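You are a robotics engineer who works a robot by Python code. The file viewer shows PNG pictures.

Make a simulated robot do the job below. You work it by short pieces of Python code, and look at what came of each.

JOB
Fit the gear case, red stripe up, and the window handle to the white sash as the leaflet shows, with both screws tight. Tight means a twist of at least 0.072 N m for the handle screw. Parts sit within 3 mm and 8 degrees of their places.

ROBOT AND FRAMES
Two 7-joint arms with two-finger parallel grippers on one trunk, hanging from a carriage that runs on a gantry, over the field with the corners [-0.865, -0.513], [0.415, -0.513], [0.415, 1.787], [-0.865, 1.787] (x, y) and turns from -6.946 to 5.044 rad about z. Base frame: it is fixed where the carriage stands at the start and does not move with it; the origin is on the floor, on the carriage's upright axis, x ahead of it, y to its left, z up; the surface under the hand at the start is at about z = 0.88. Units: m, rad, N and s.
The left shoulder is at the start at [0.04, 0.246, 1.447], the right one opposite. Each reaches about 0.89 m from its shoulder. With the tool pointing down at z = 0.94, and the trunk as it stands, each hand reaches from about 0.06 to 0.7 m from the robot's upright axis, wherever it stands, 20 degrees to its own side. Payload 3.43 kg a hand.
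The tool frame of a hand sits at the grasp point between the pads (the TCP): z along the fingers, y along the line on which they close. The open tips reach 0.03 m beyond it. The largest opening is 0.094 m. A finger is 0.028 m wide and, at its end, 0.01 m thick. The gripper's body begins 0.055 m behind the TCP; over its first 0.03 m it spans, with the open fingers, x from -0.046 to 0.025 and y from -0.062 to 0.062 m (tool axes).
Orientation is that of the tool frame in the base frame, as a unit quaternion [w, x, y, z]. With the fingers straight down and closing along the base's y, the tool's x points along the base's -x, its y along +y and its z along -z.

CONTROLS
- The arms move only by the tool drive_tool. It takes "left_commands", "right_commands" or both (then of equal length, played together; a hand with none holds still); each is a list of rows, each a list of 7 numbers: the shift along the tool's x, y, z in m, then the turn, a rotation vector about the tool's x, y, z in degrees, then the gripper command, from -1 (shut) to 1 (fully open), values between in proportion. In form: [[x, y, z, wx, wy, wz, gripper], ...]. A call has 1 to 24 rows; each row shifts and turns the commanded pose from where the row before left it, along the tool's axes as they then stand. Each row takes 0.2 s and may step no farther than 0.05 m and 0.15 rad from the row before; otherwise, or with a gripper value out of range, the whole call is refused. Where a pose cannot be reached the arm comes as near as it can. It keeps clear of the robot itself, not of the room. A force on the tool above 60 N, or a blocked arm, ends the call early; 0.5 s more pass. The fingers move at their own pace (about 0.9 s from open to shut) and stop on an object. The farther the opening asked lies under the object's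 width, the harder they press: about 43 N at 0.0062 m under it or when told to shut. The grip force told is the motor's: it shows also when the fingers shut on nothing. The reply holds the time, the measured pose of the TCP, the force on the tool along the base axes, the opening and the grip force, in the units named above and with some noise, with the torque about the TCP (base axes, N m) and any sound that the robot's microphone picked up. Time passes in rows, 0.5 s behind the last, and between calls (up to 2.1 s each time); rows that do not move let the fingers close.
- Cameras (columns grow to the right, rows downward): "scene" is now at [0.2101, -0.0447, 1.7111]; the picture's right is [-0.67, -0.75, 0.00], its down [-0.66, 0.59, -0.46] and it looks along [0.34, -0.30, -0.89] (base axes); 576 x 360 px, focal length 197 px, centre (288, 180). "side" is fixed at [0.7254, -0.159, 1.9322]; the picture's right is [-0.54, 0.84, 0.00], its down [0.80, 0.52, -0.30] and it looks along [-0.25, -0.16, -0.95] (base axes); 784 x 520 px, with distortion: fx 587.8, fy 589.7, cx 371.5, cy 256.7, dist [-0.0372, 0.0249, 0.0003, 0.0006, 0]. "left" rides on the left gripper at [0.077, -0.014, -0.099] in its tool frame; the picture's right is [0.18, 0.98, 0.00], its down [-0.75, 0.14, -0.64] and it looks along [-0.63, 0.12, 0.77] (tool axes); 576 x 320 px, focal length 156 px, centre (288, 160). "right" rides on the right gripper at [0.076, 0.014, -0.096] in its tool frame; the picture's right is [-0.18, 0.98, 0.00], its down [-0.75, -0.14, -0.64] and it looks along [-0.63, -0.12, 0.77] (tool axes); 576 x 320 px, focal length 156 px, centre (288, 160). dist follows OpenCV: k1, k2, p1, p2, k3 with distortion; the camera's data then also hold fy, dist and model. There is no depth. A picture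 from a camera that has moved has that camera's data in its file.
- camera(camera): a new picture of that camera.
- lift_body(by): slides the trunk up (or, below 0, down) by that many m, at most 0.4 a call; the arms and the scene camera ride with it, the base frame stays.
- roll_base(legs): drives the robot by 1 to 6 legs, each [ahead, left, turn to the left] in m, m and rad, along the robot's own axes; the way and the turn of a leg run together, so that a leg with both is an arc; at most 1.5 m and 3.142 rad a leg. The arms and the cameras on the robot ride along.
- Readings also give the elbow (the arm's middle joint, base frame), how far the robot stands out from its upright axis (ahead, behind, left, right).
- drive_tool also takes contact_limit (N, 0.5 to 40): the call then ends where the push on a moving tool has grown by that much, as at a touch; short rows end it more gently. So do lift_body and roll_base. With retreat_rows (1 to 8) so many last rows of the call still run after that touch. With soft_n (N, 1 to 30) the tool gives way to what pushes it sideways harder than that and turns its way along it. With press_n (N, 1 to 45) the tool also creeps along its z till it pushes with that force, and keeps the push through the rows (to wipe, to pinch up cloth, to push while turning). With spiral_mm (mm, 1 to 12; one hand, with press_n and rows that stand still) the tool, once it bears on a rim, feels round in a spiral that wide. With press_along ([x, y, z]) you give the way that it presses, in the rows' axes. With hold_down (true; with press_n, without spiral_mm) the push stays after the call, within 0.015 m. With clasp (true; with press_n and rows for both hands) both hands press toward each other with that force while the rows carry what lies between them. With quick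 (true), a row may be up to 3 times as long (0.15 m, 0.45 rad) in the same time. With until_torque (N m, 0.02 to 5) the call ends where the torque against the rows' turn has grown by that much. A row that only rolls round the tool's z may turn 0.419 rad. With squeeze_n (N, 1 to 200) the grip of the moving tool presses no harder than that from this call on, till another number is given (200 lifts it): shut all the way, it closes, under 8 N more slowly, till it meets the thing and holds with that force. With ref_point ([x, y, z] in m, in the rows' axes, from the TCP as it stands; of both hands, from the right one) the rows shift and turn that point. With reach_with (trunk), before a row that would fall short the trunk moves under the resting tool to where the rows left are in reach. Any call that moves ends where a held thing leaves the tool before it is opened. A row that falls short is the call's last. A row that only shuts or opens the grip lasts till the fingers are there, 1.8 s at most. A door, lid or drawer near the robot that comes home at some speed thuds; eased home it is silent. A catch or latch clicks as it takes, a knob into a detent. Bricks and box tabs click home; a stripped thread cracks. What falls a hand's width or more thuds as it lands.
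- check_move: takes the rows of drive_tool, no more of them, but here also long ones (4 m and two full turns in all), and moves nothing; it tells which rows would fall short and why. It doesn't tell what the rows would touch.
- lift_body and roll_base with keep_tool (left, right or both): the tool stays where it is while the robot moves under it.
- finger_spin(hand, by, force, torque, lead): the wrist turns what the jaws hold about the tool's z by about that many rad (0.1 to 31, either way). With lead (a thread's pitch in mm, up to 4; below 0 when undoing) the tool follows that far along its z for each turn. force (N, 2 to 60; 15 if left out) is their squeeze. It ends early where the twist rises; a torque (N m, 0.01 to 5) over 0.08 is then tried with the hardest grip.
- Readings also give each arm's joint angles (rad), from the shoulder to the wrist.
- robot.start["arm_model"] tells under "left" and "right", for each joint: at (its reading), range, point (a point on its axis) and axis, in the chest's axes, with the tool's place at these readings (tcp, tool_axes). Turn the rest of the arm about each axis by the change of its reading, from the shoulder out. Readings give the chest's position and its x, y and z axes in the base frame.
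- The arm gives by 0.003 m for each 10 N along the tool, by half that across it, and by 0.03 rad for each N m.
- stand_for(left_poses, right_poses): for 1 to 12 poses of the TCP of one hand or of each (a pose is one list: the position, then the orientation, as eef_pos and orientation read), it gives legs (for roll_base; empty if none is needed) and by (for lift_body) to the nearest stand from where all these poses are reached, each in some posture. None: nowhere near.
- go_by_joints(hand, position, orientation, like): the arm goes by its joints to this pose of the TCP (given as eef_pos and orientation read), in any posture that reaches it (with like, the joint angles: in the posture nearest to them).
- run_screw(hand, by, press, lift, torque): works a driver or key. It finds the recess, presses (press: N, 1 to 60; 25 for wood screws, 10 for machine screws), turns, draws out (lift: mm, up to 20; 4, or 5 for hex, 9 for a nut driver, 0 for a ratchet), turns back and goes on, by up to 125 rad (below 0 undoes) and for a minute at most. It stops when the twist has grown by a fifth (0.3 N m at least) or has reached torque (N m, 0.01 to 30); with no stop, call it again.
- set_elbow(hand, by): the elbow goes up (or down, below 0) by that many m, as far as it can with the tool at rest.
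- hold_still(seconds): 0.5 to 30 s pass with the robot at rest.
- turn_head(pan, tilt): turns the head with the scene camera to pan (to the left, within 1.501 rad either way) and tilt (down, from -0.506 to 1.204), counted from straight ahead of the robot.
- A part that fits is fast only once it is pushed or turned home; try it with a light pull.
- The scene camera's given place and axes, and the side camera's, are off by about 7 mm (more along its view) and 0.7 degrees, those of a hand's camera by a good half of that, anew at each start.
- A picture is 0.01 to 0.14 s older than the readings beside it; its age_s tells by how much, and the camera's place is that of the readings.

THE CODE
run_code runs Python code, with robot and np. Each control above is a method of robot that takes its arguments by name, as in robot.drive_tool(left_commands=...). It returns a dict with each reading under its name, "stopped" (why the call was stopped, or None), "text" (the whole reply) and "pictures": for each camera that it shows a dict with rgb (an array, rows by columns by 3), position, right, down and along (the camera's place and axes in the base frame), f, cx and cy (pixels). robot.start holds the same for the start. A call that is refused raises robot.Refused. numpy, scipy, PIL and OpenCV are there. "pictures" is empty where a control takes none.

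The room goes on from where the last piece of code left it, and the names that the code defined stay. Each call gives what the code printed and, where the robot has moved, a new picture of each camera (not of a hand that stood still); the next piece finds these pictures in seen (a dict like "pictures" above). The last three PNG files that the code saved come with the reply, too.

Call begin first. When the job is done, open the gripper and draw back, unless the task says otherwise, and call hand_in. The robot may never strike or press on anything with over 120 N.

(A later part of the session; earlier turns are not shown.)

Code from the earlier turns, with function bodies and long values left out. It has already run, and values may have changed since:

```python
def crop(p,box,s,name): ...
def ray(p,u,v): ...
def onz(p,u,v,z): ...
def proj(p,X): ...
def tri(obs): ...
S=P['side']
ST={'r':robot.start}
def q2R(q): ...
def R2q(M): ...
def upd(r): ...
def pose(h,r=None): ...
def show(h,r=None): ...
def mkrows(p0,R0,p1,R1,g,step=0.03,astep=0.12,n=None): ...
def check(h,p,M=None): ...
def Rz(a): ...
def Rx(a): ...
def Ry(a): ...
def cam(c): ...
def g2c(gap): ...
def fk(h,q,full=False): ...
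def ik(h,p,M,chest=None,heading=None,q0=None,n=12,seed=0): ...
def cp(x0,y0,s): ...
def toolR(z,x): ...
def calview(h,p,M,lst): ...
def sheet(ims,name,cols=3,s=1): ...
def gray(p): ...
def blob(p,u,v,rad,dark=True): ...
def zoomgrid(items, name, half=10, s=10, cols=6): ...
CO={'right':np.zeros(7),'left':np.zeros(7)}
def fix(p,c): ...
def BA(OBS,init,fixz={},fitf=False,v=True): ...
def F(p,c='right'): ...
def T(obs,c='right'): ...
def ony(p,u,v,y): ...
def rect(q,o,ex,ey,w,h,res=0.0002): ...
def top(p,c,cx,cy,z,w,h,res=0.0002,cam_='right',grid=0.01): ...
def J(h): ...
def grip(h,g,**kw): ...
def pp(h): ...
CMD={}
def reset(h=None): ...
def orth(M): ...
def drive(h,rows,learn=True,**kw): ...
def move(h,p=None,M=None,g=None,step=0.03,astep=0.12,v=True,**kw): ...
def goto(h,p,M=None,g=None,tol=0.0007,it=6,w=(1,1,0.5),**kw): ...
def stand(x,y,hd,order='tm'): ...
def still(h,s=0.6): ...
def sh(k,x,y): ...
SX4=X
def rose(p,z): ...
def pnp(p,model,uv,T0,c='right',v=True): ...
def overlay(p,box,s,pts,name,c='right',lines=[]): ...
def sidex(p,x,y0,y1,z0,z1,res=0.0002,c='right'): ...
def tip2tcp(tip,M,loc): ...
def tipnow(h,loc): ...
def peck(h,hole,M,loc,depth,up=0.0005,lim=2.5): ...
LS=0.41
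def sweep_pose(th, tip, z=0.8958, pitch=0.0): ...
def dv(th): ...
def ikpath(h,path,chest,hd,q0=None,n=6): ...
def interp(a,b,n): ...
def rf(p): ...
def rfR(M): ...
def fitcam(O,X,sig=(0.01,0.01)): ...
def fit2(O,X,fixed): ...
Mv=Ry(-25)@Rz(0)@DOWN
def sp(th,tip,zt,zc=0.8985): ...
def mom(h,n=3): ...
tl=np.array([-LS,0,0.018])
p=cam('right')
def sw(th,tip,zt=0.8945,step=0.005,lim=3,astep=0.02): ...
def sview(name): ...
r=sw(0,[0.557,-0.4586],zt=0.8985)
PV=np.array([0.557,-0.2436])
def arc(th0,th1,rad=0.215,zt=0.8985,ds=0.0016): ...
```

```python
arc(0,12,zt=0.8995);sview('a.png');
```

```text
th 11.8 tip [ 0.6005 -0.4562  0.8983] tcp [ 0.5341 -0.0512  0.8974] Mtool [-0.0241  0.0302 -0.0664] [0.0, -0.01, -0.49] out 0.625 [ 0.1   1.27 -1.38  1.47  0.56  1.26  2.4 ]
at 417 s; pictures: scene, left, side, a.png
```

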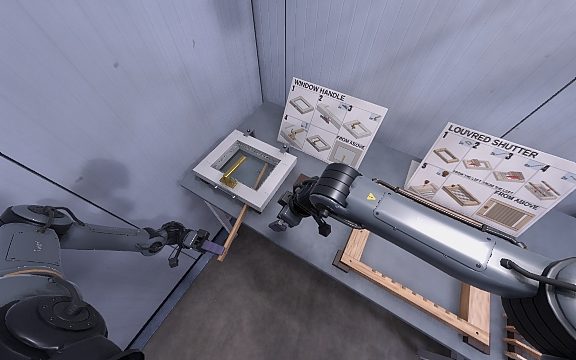

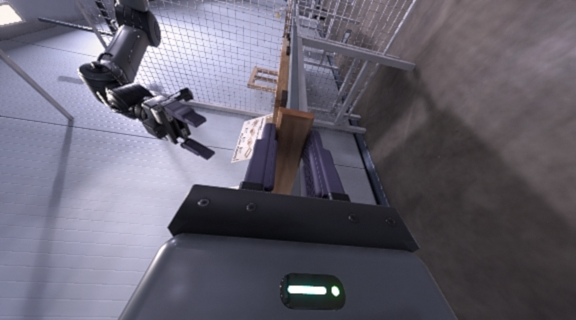

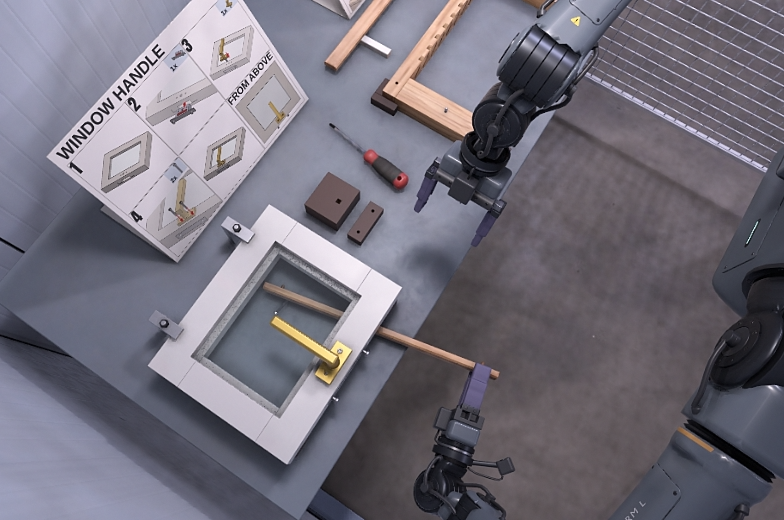

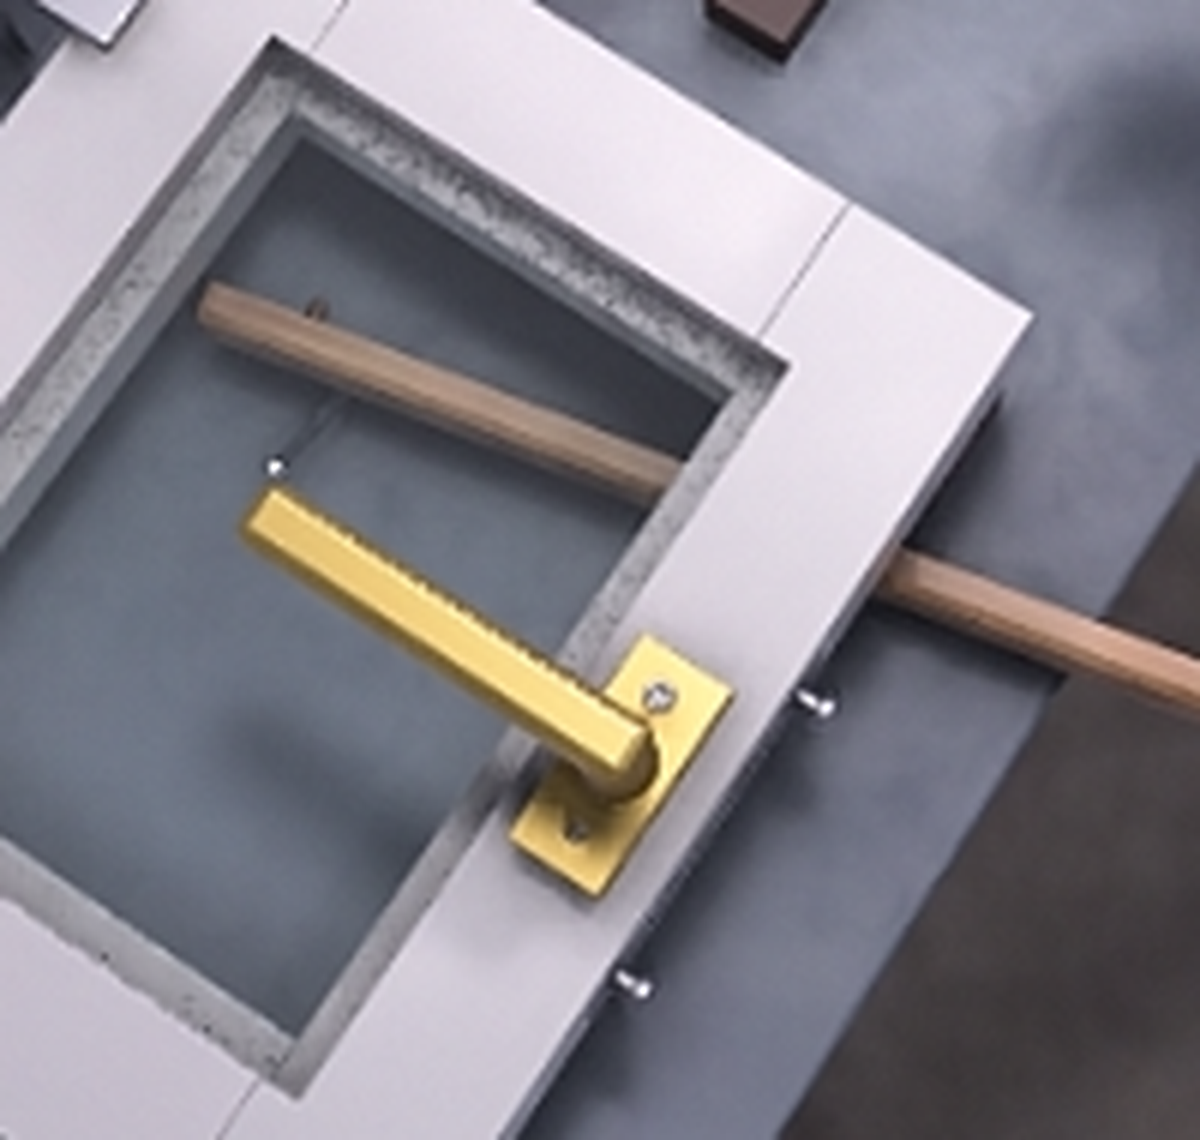

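```python
a=cp(230,235,6)
XS=dict(SX4);XS['iBL']=np.array([0.5245,-0.474,0.96]);XS['iFL']=np.array([0.525,-0.2935,0.96]);XS['iFR']=np.array([0.7648,-0.2938,0.96])
OS=[(S,'FL',a(1033,316)),(S,'FR',(287.3,464.3)),(S,'BL',(269.3,204.5)),(S,'BR',(148.3,366.3)),(S,'iBL',a(275,35)),(S,'iFL',a(790,365)),(S,'iFR',a(300,1100)),(S,'s2',a(354,329)),(S,'holdA',(372.7,210.7)),(S,'holdB',(358.2,231.7)),(S,'h1',(334.4,363.7)),(S,'tip',(329.5,124))]
CO['side']=fitcam(OS,XS,sig=(0.015,0.012))
SC=F(S,'side')
def sxy(u,v,z=0.884): return onz(SC,*a(u,v),z)[:2]
print(sxy(275,466),sxy(335,400))
def sp(th,tip,zt,zc=0.8998):
    return sweep_pose(th,tip,z=zt,pitch=-np.degrees((zc-zt)/LS))
arc(12,27,zt=0.8965,ds=0.002,rad=0.22);sview('a.png');
```

```text
[ 0.0118 -0.0053 -0.0014  0.0001  0.0009  0.0005] [-0.1 -0.2  0.3 -0.4  0.3  0.  -0.7 -0.1 -0.4  0.5 -0.2  0.2 -0.1  0.1  0.8 -0.2 -0.1  0.  -0.1 -0.2  0.2  0.2  0.1  0. ]
[ 0.6208 -0.4188] [ 0.5942 -0.4153]
th 26.9 tip [ 0.6551 -0.4429  0.8946] tcp [ 0.4857 -0.0691  0.8978] Mtool [0.0002 0.0101 0.0447] [-0.1, 0.19, -0.29] out 0.624 [ 0.01  1.23 -1.36  1.62  0.75  0.95  2.45]
at 423 s; pictures: scene, left, side, a.png
```

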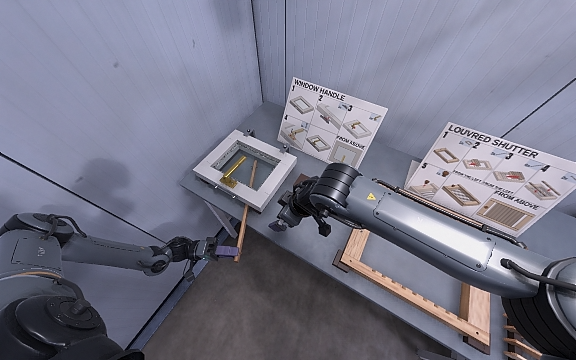

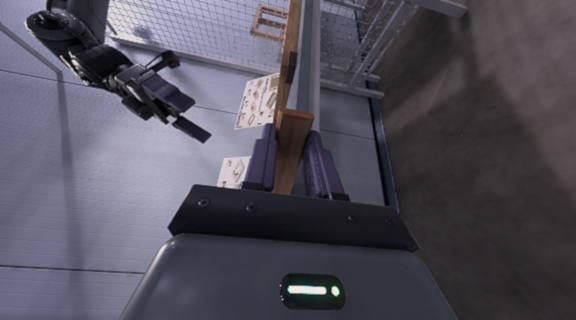

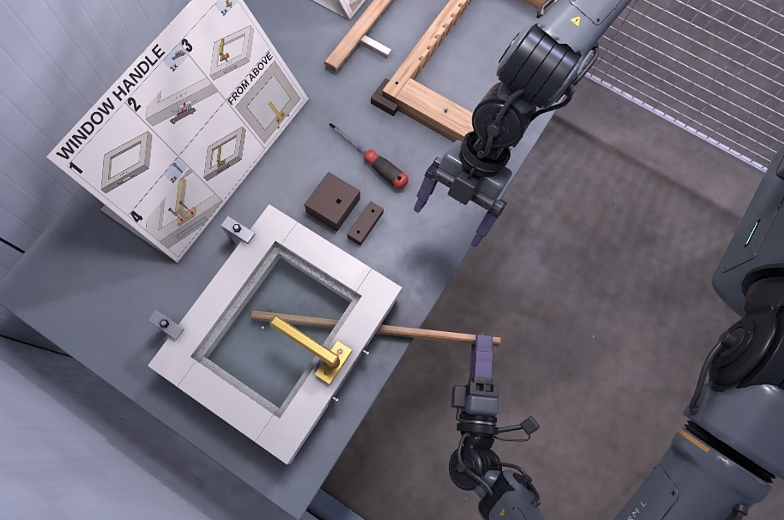

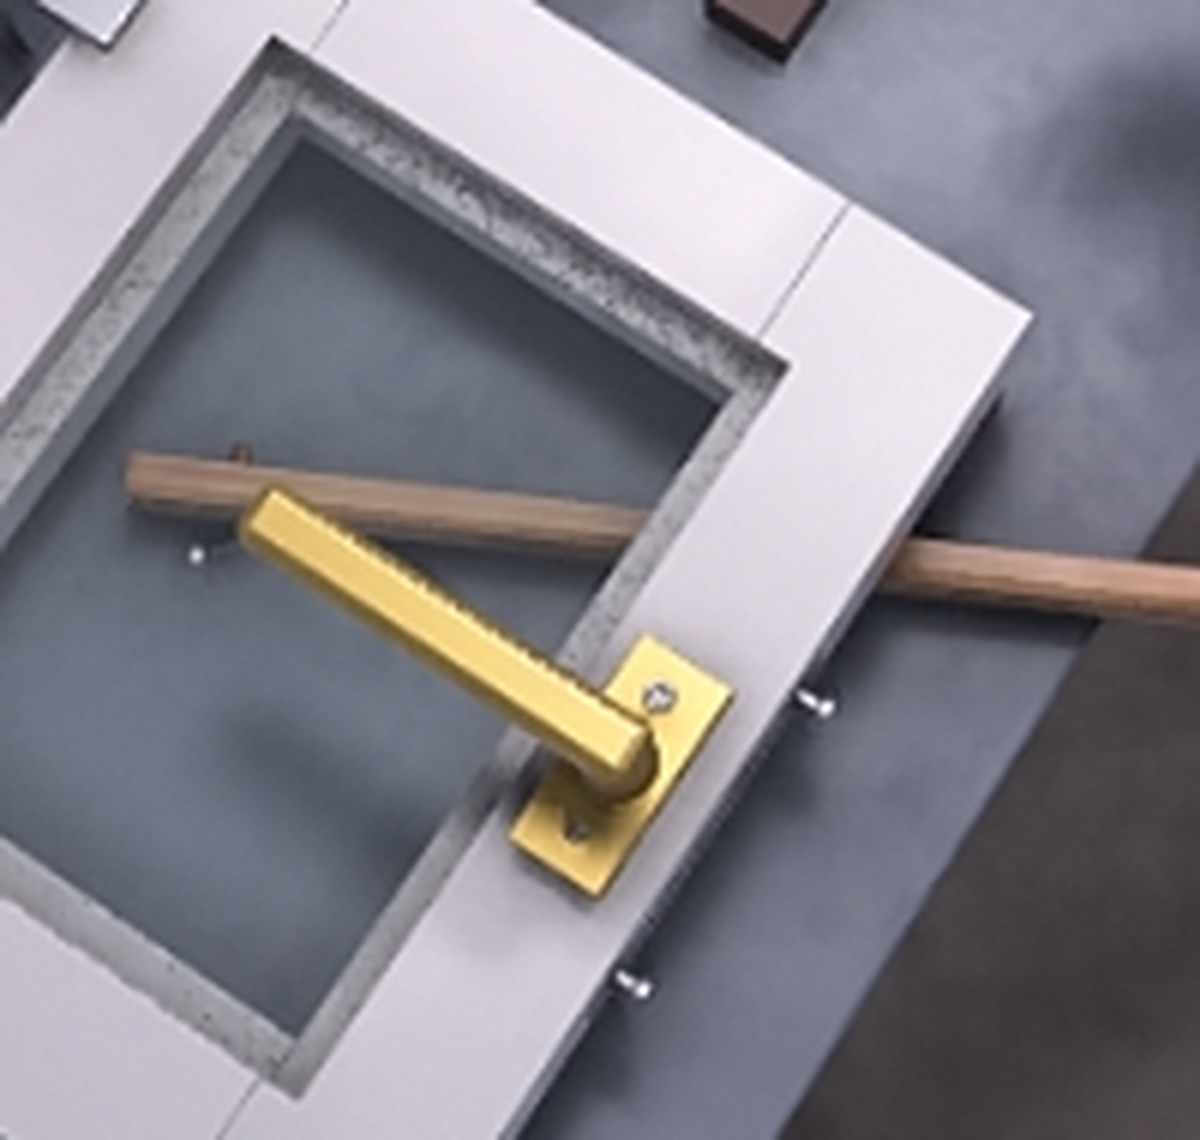

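```python
print(sxy(197,555))
sw(26,PV+dv(26)*0.22,zt=0.897)
sw(26,PV+dv(26)*0.24,zt=0.897)
arc(26,40,zt=0.897,ds=0.002,rad=0.24);sview('a.png');
```

```text
[ 0.6558 -0.4228]
th 26.0 tip [ 0.653  -0.4445  0.8953] tcp [ 0.4894 -0.0682  0.8987] Mtool [-0.0356  0.0097 -0.0272] [-0.19, -0.36, -0.7] out 0.624 [ 0.01  1.24 -1.36  1.61  0.75  0.96  2.46]
th 25.9 tip [ 0.6602 -0.4621  0.8947] tcp [ 0.4973 -0.0854  0.8976] Mtool [-0.0015  0.0604  0.0892] [-0.29, 0.04, -0.28] out 0.622 [ 0.03  1.22 -1.34  1.57  0.73  0.98  2.49]
th 39.7 tip [ 0.7085 -0.4309  0.8933] tcp [ 0.4605 -0.104   0.898 ] Mtool [-0.036   0.0297 -0.0743] [-0.19, 0.06, 0.08] out 0.618 [-0.04  1.17 -1.3   1.7   0.82  0.7   2.43]
at 431 s; pictures: scene, left, side, a.png
```

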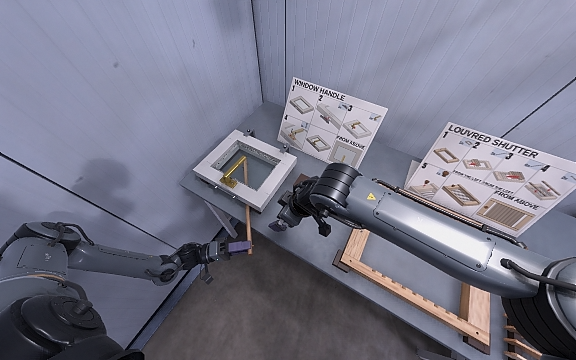

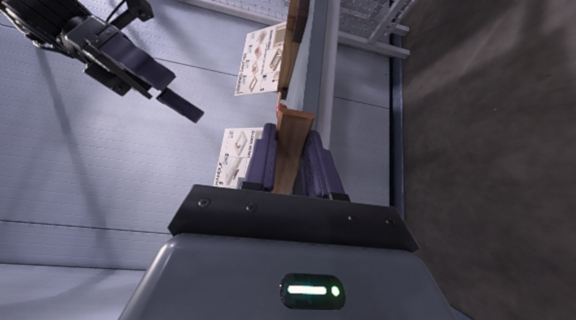

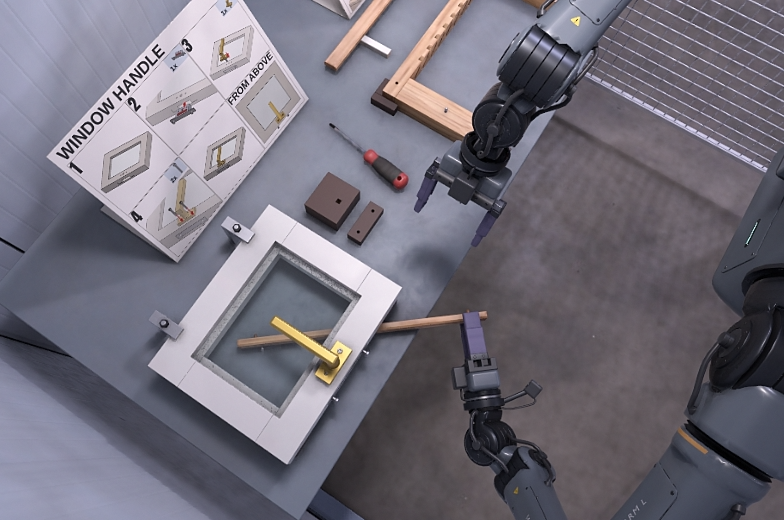

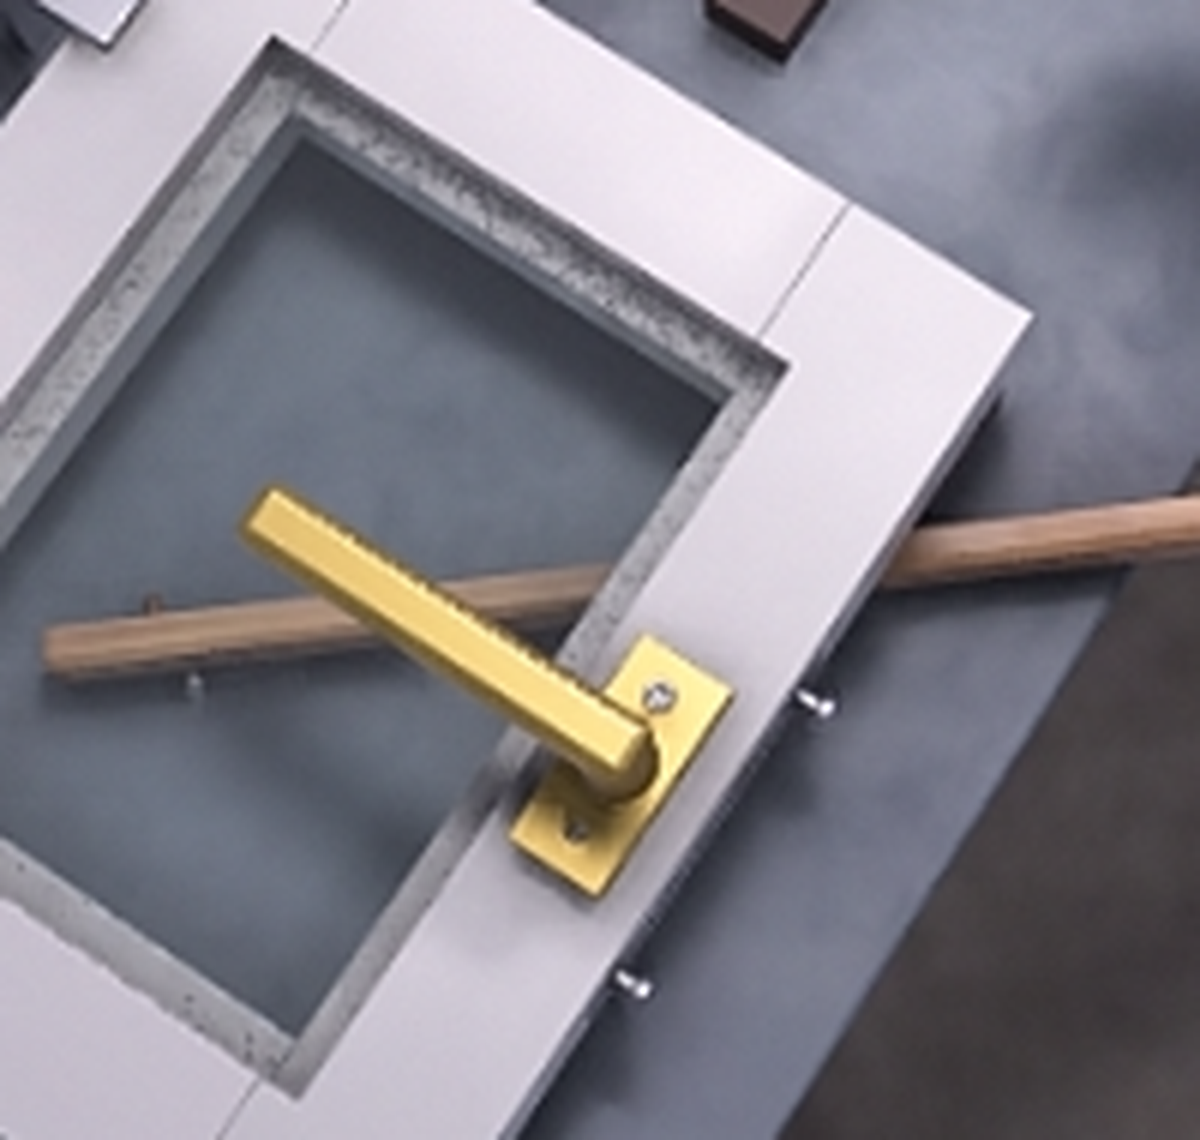

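```python
def seg(a0,a1,zt=0.898,ds=0.0025):
    (th0,t0),(th1,t1)=a0,a1;t0=np.array(t0);t1=np.array(t1)
    n=int(np.ceil(np.linalg.norm(t1-t0)/ds));rows=[];p0,M0,_=CMD['left']
    for k in range(1,n+1):
        p1,M1=sp(th0+(th1-th0)*k/n,t0+(t1-t0)*k/n,zt);rows+=mkrows(p0,M0,p1,M1,-1,n=1);p0,M0=p1,M1
    r=drive('left',rows,learn=False,contact_limit=3)
    m=mom('left',1);M=pose('left')[1]
    print('th',round(np.degrees(np.arctan2(-M[0,0],M[1,0])),1),'tip',tipnow('left',tl),'tcp',pose('left')[0],'Mtool',M.T@m,ST['r']['left_mean force'],'out',ST['r']['stands out'][2],np.round(ST['r']['left_joint angles'],2))
    return r
def sview2(name):
    p=cam('side');crop(p,(225,290,405,470),6,name);return p
w0=(40,PV+dv(40)*0.24);w1=(52,[0.742,-0.388]);w2=(61,[0.752,-0.348])
seg(w0,w1);sview2('a.png')
seg(w1,w2);sview2('b.png');
```

```text
th 51.6 tip [ 0.7409 -0.3919  0.8948] tcp [ 0.4307 -0.1232  0.8979] Mtool [-0.0376 -0.0303 -0.081 ] [0.07, 0.24, -0.98] out 0.604 [-0.06  1.07 -1.31  1.76  0.92  0.47  2.35]
th 61.2 tip [ 0.7512 -0.3497  0.8938] tcp [ 0.4007 -0.1362  0.898 ] Mtool [ 0.0277  0.0009 -0.1332] [-0.11, 0.27, -0.7] out 0.582 [-0.09  0.95 -1.28  1.8   0.98  0.31  2.24]
at 441 s; pictures: scene, left, side, a.png, b.png
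```

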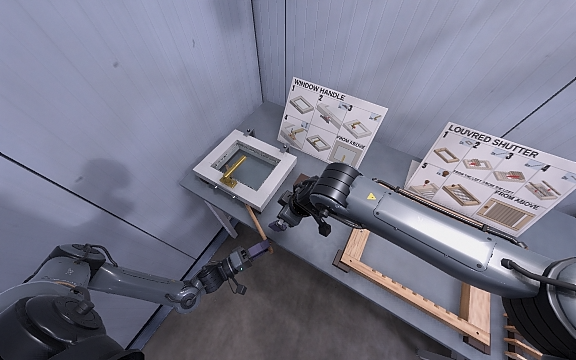

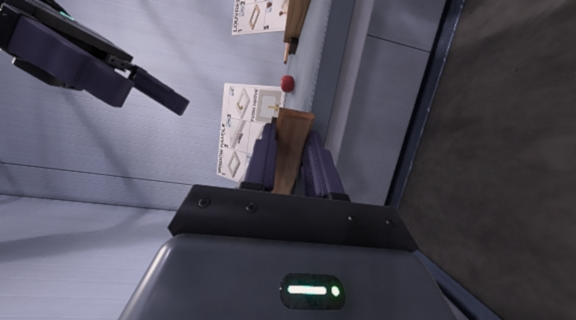

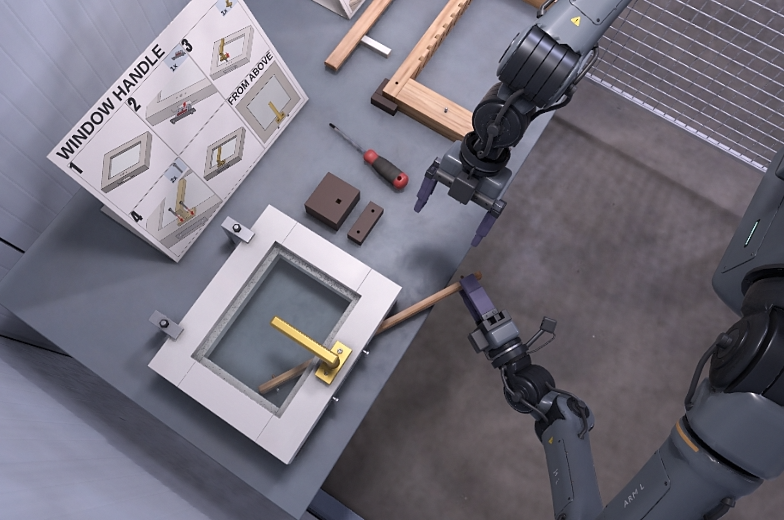

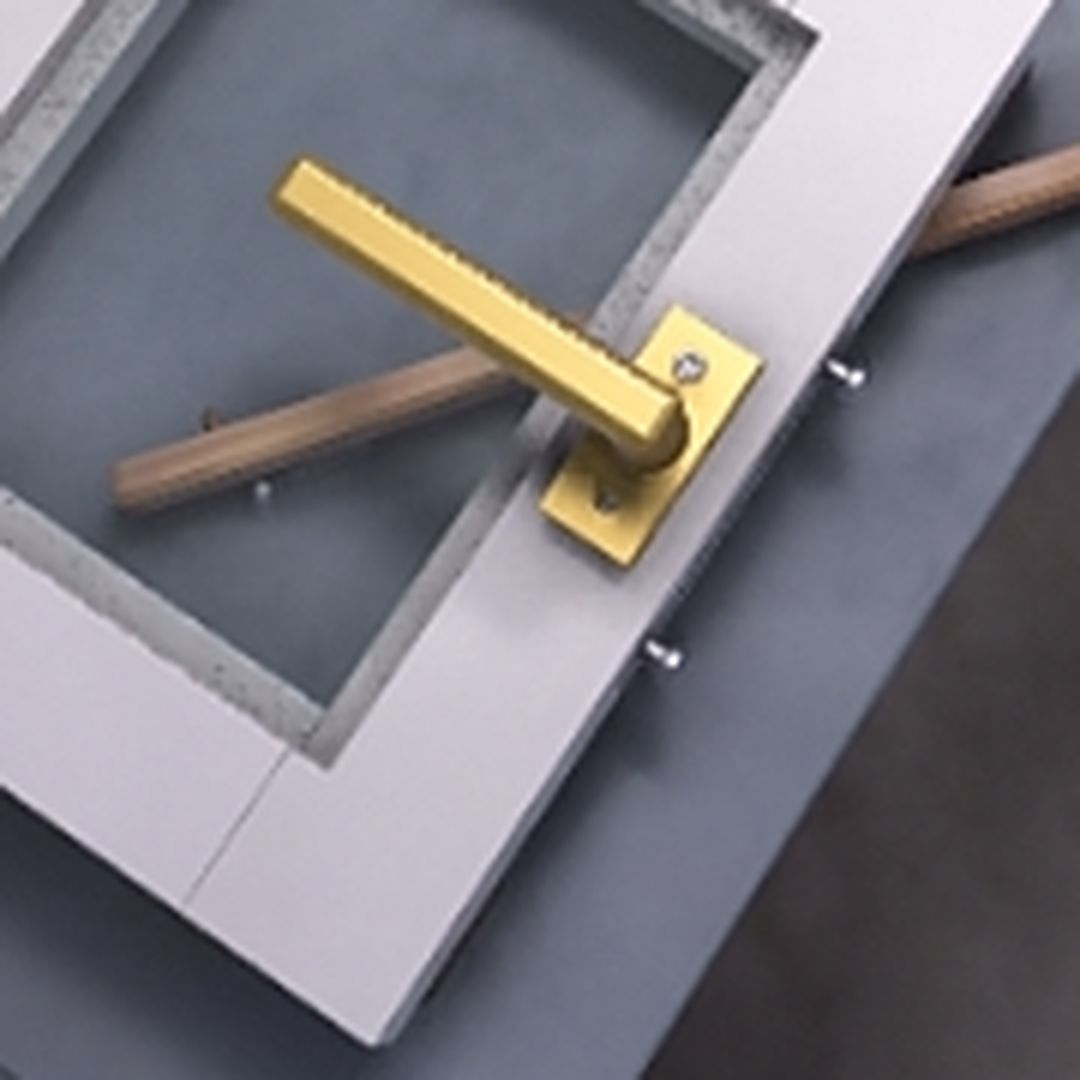

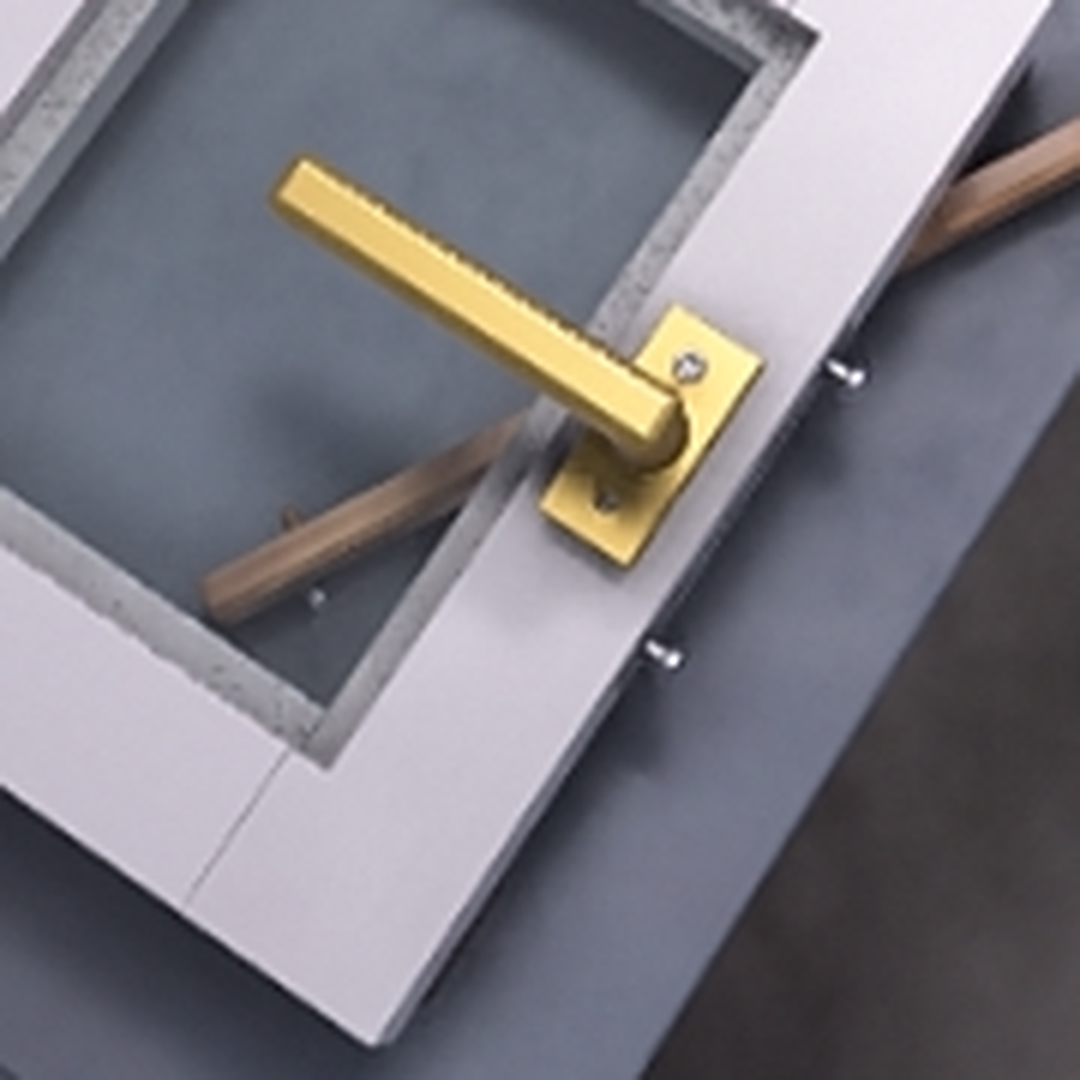

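```python
w3=(63,[0.760,-0.340]);w4=(70,[0.760,-0.297]);w5=(77.5,[0.760,-0.247])
seg(w2,w3);seg(w3,w4);sview2('a.png')
seg(w4,w5);sview2('b.png');
```

```text
th 63.1 tip [ 0.7605 -0.3415  0.8974] tcp [ 0.403 -0.14   0.898] Mtool [-0.0524 -0.0301 -0.206 ] [-0.02, 0.08, -0.98] out 0.578 [-0.1   0.93 -1.27  1.8   1.    0.3   2.23]
th 70.0 tip [ 0.7598 -0.2985  0.8948] tcp [ 0.3808 -0.1412  0.8972] Mtool [-0.0041  0.0001 -0.1931] [-0.29, 0.09, -1.0] out 0.553 [-0.13  0.82 -1.25  1.8   1.06  0.22  2.14]
th 77.2 tip [ 0.7594 -0.2505  0.8959] tcp [ 0.3635 -0.1424  0.8977] Mtool [-0.0449 -0.01   -0.164 ] [0.01, -0.04, -1.0] out 0.521 [-0.14  0.7  -1.25  1.78  1.15  0.15  2.06]
at 452 s; pictures: scene, left, side, a.png, b.png
```

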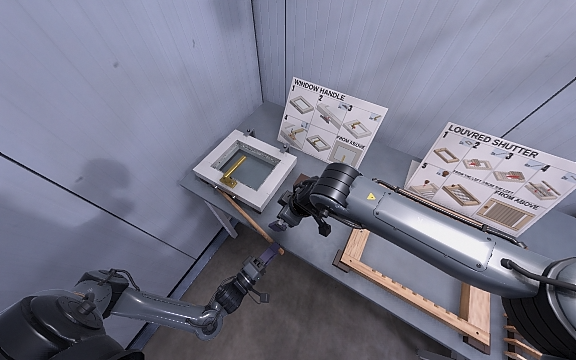

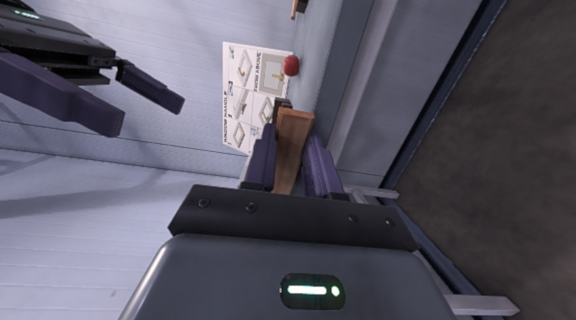

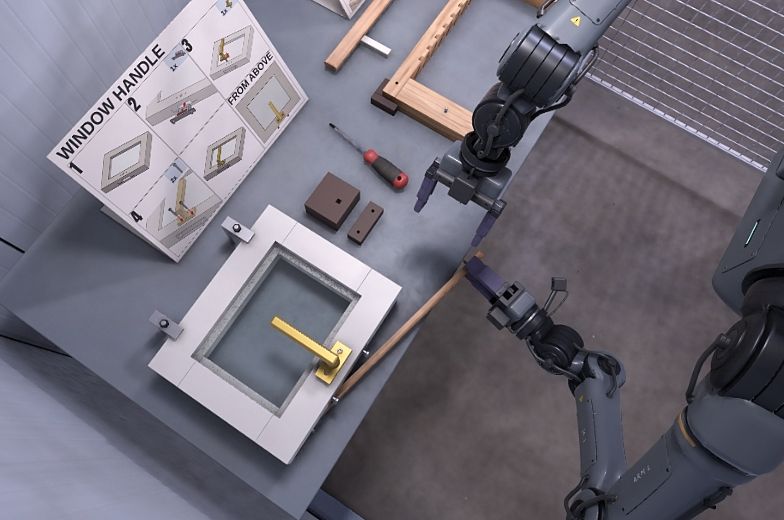

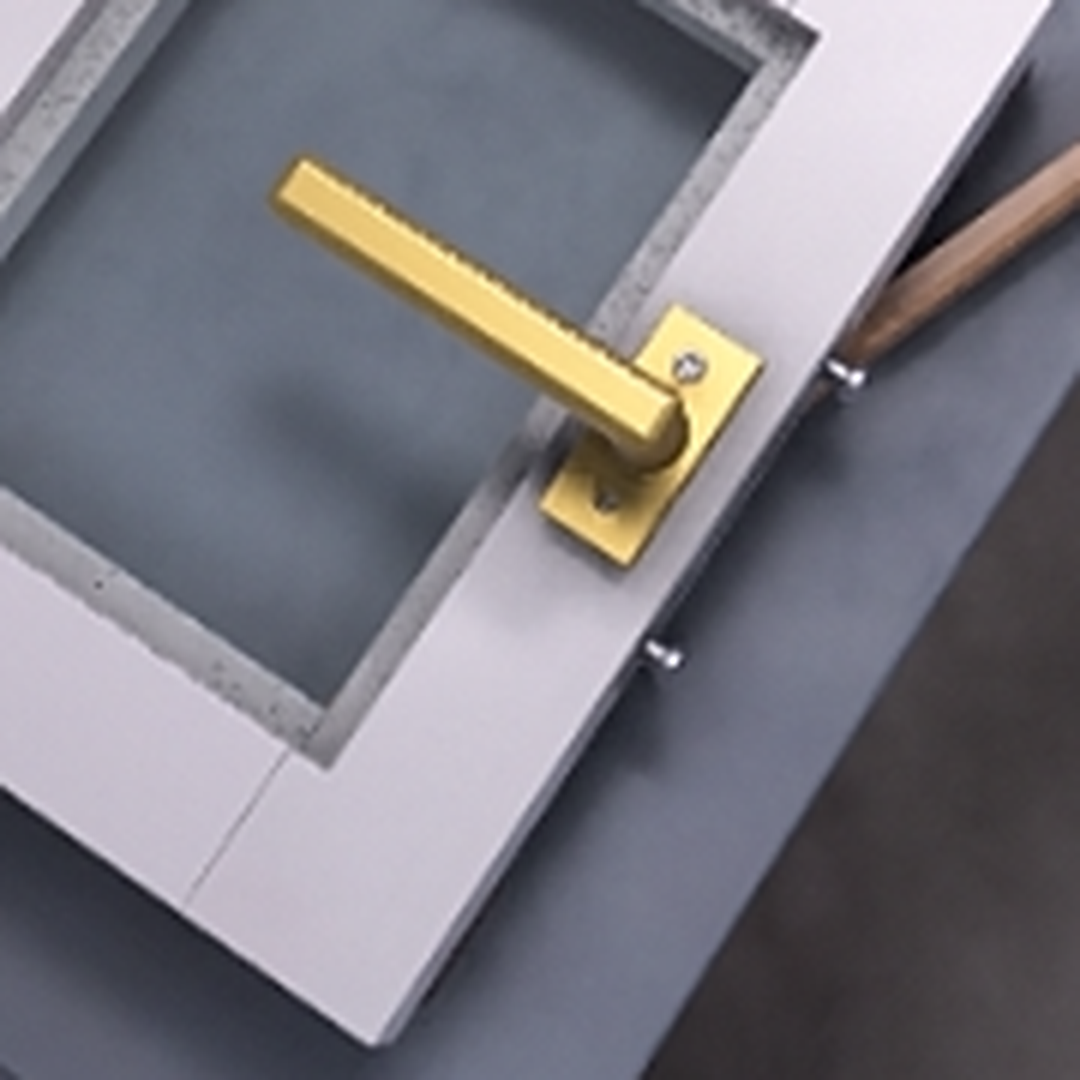

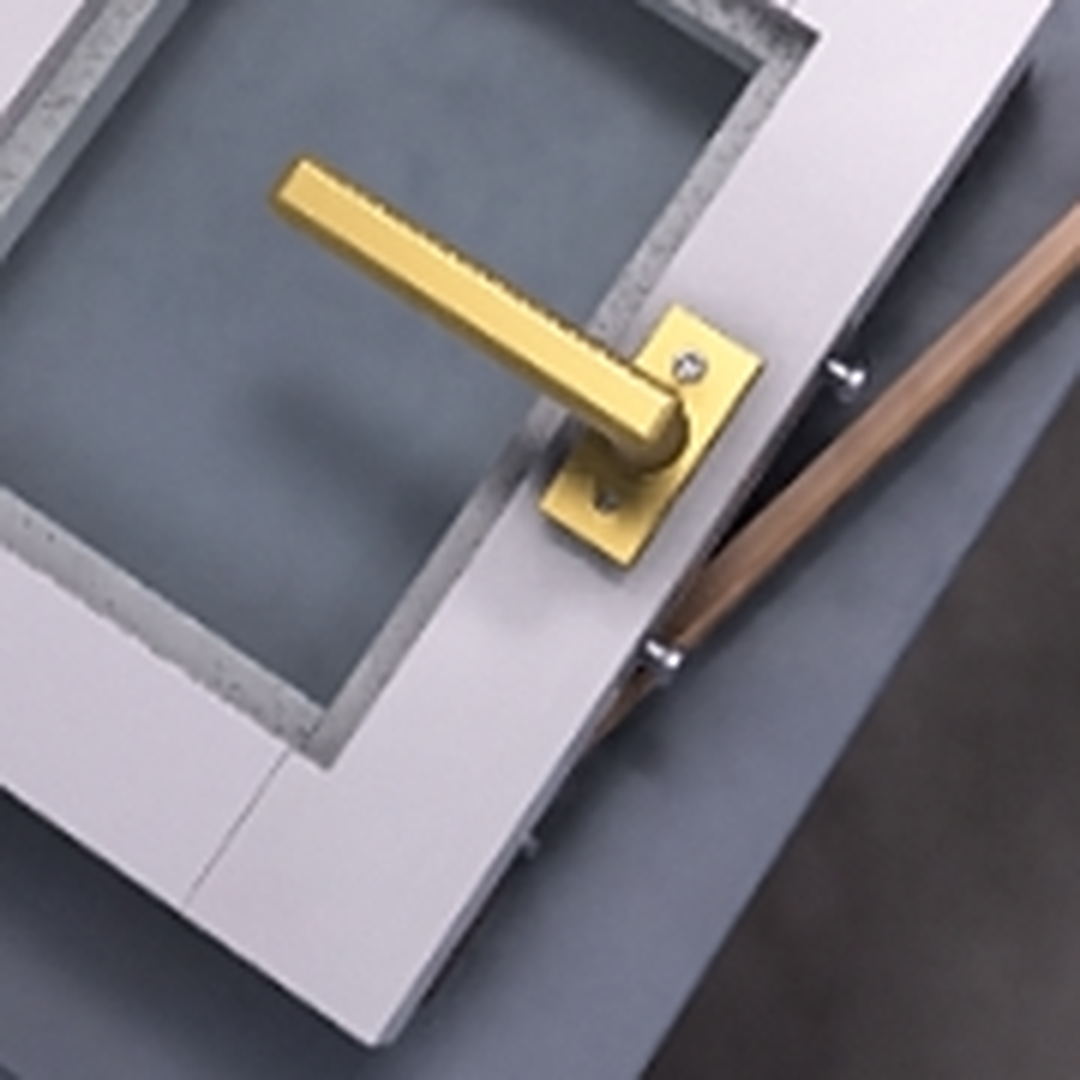

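```python
b=cp(225,290,6)
print(onz(SC,*b(530,845),0.885))
w6=(80,[0.763,-0.229]);w7=(82,[0.775,-0.2135])
seg(w5,w6,ds=0.0015);seg(w6,w7,ds=0.0012)
p=cam('side');crop(p,(295,390,365,460),14,'a.png')
```

```text
[ 0.7542 -0.2445  0.885 ]
th 79.7 tip [ 0.7622 -0.2347  0.8954] tcp [ 0.362  -0.1437  0.8987] Mtool [ 0.0159  0.0207 -0.0884] [0.3, 0.15, -0.56] out 0.513 [-0.16  0.68 -1.24  1.78  1.18  0.13  2.04]
th 81.8 tip [ 0.7731 -0.216   0.8974] tcp [ 0.3698 -0.1398  0.8983] Mtool [ 0.0143  0.0012 -0.1697] [-0.2, -0.01, -0.53] out 0.512 [-0.18  0.67 -1.23  1.79  1.2   0.13  2.03]
at 460 s; pictures: scene, left, side, a.png
```

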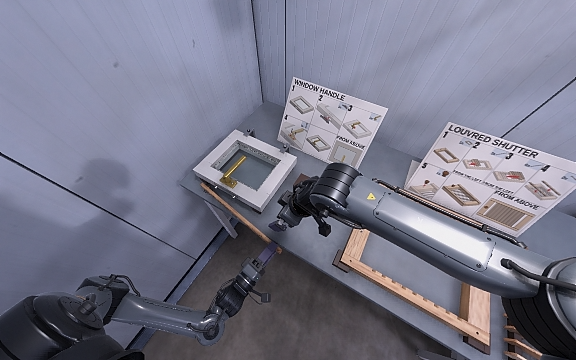

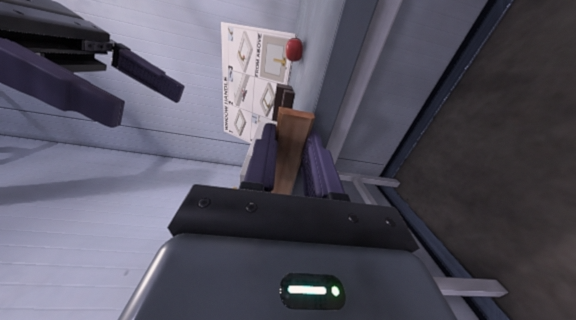

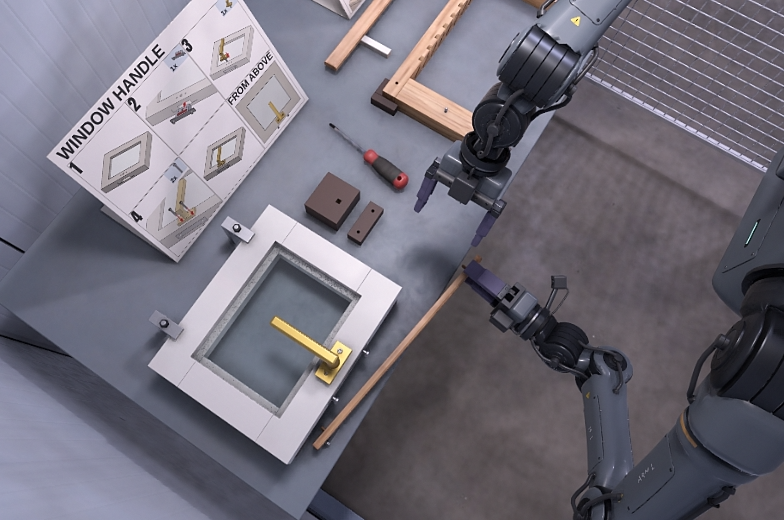

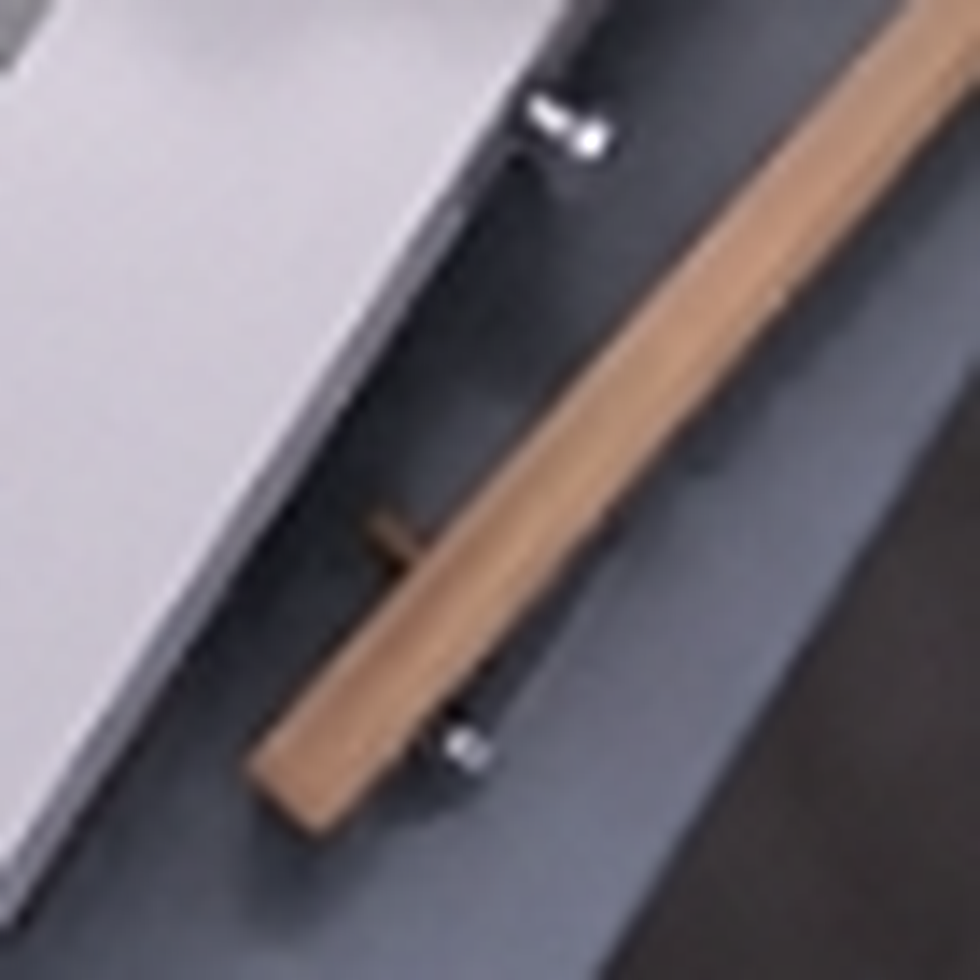

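```python
b=cp(295,390,14);print(onz(SC,*b(465,748),0.885),onz(SC,*b(610,525),0.8825))
r=move('left',*sp(82,[0.775,-0.217],0.898),step=0.001,learn=False,contact_limit=3)
r=move('left',*sp(82,[0.775,-0.217],0.9095,zc=0.91),step=0.002,learn=False,contact_limit=3);print(tipnow('left',tl))
p=cam('side');crop(p,(295,390,365,460),14,'a.png')
r=move('left',*sp(82,[0.775,-0.212],0.914,zc=0.914),step=0.002,learn=False,contact_limit=3)
r=move('left',*sp(82,[0.775,-0.195],0.925,zc=0.925),step=0.003,learn=False,contact_limit=3)
r=move('left',*sp(82,[0.775,-0.15],0.95,zc=0.95),step=0.01)
p=cam('side');crop(p,(295,390,365,460),14,'b.png')
```

```text
[ 0.7574 -0.2115  0.885 ] [ 0.726  -0.2113  0.8825]
left t 461.1 p [ 0.3694 -0.1444  0.8983] z [-0.1424 -0.9898 -0.007 ] y [-0.0009  0.0072 -1.    ] F [-0.4, -0.4, -1.0] M [0.03, 0.21, 0.01] gap 0.0288 43.2 stop None
left t 462.7 p [ 0.371  -0.144   0.9094] z [-0.141  -0.99   -0.0071] y [ 0.0005  0.0071 -1.    ] F [-0.6, -0.2, -0.2] M [0.02, 0.13, 0.0] gap 0.0288 43.4 stop None
[ 0.7744 -0.2196  0.9091]
left t 463.9 p [ 0.371  -0.1386  0.9126] z [-0.1424 -0.9898 -0.007 ] y [-0.0009  0.0072 -1.    ] F [0.5, 0.5, -1.3] M [0.05, 0.17, -0.01] gap 0.0288 42.7 stop None
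left t 465.7 p [ 0.3694 -0.1244  0.9244] z [-0.1424 -0.9898 -0.007 ] y [-0.0009  0.0072 -1.    ] F [-0.2, 0.8, -0.4] M [0.01, 0.2, -0.05] gap 0.0288 43.4 stop None
left t 467.3 p [ 0.3722 -0.0796  0.9491] z [-0.1424 -0.9898 -0.007 ] y [-0.0009  0.0072 -1.    ] F [0.4, 0.6, -1.3] M [0.07, 0.15, -0.03] gap 0.0288 43.2 stop None
at 467 s; pictures: scene, left, side, a.png, b.png
```

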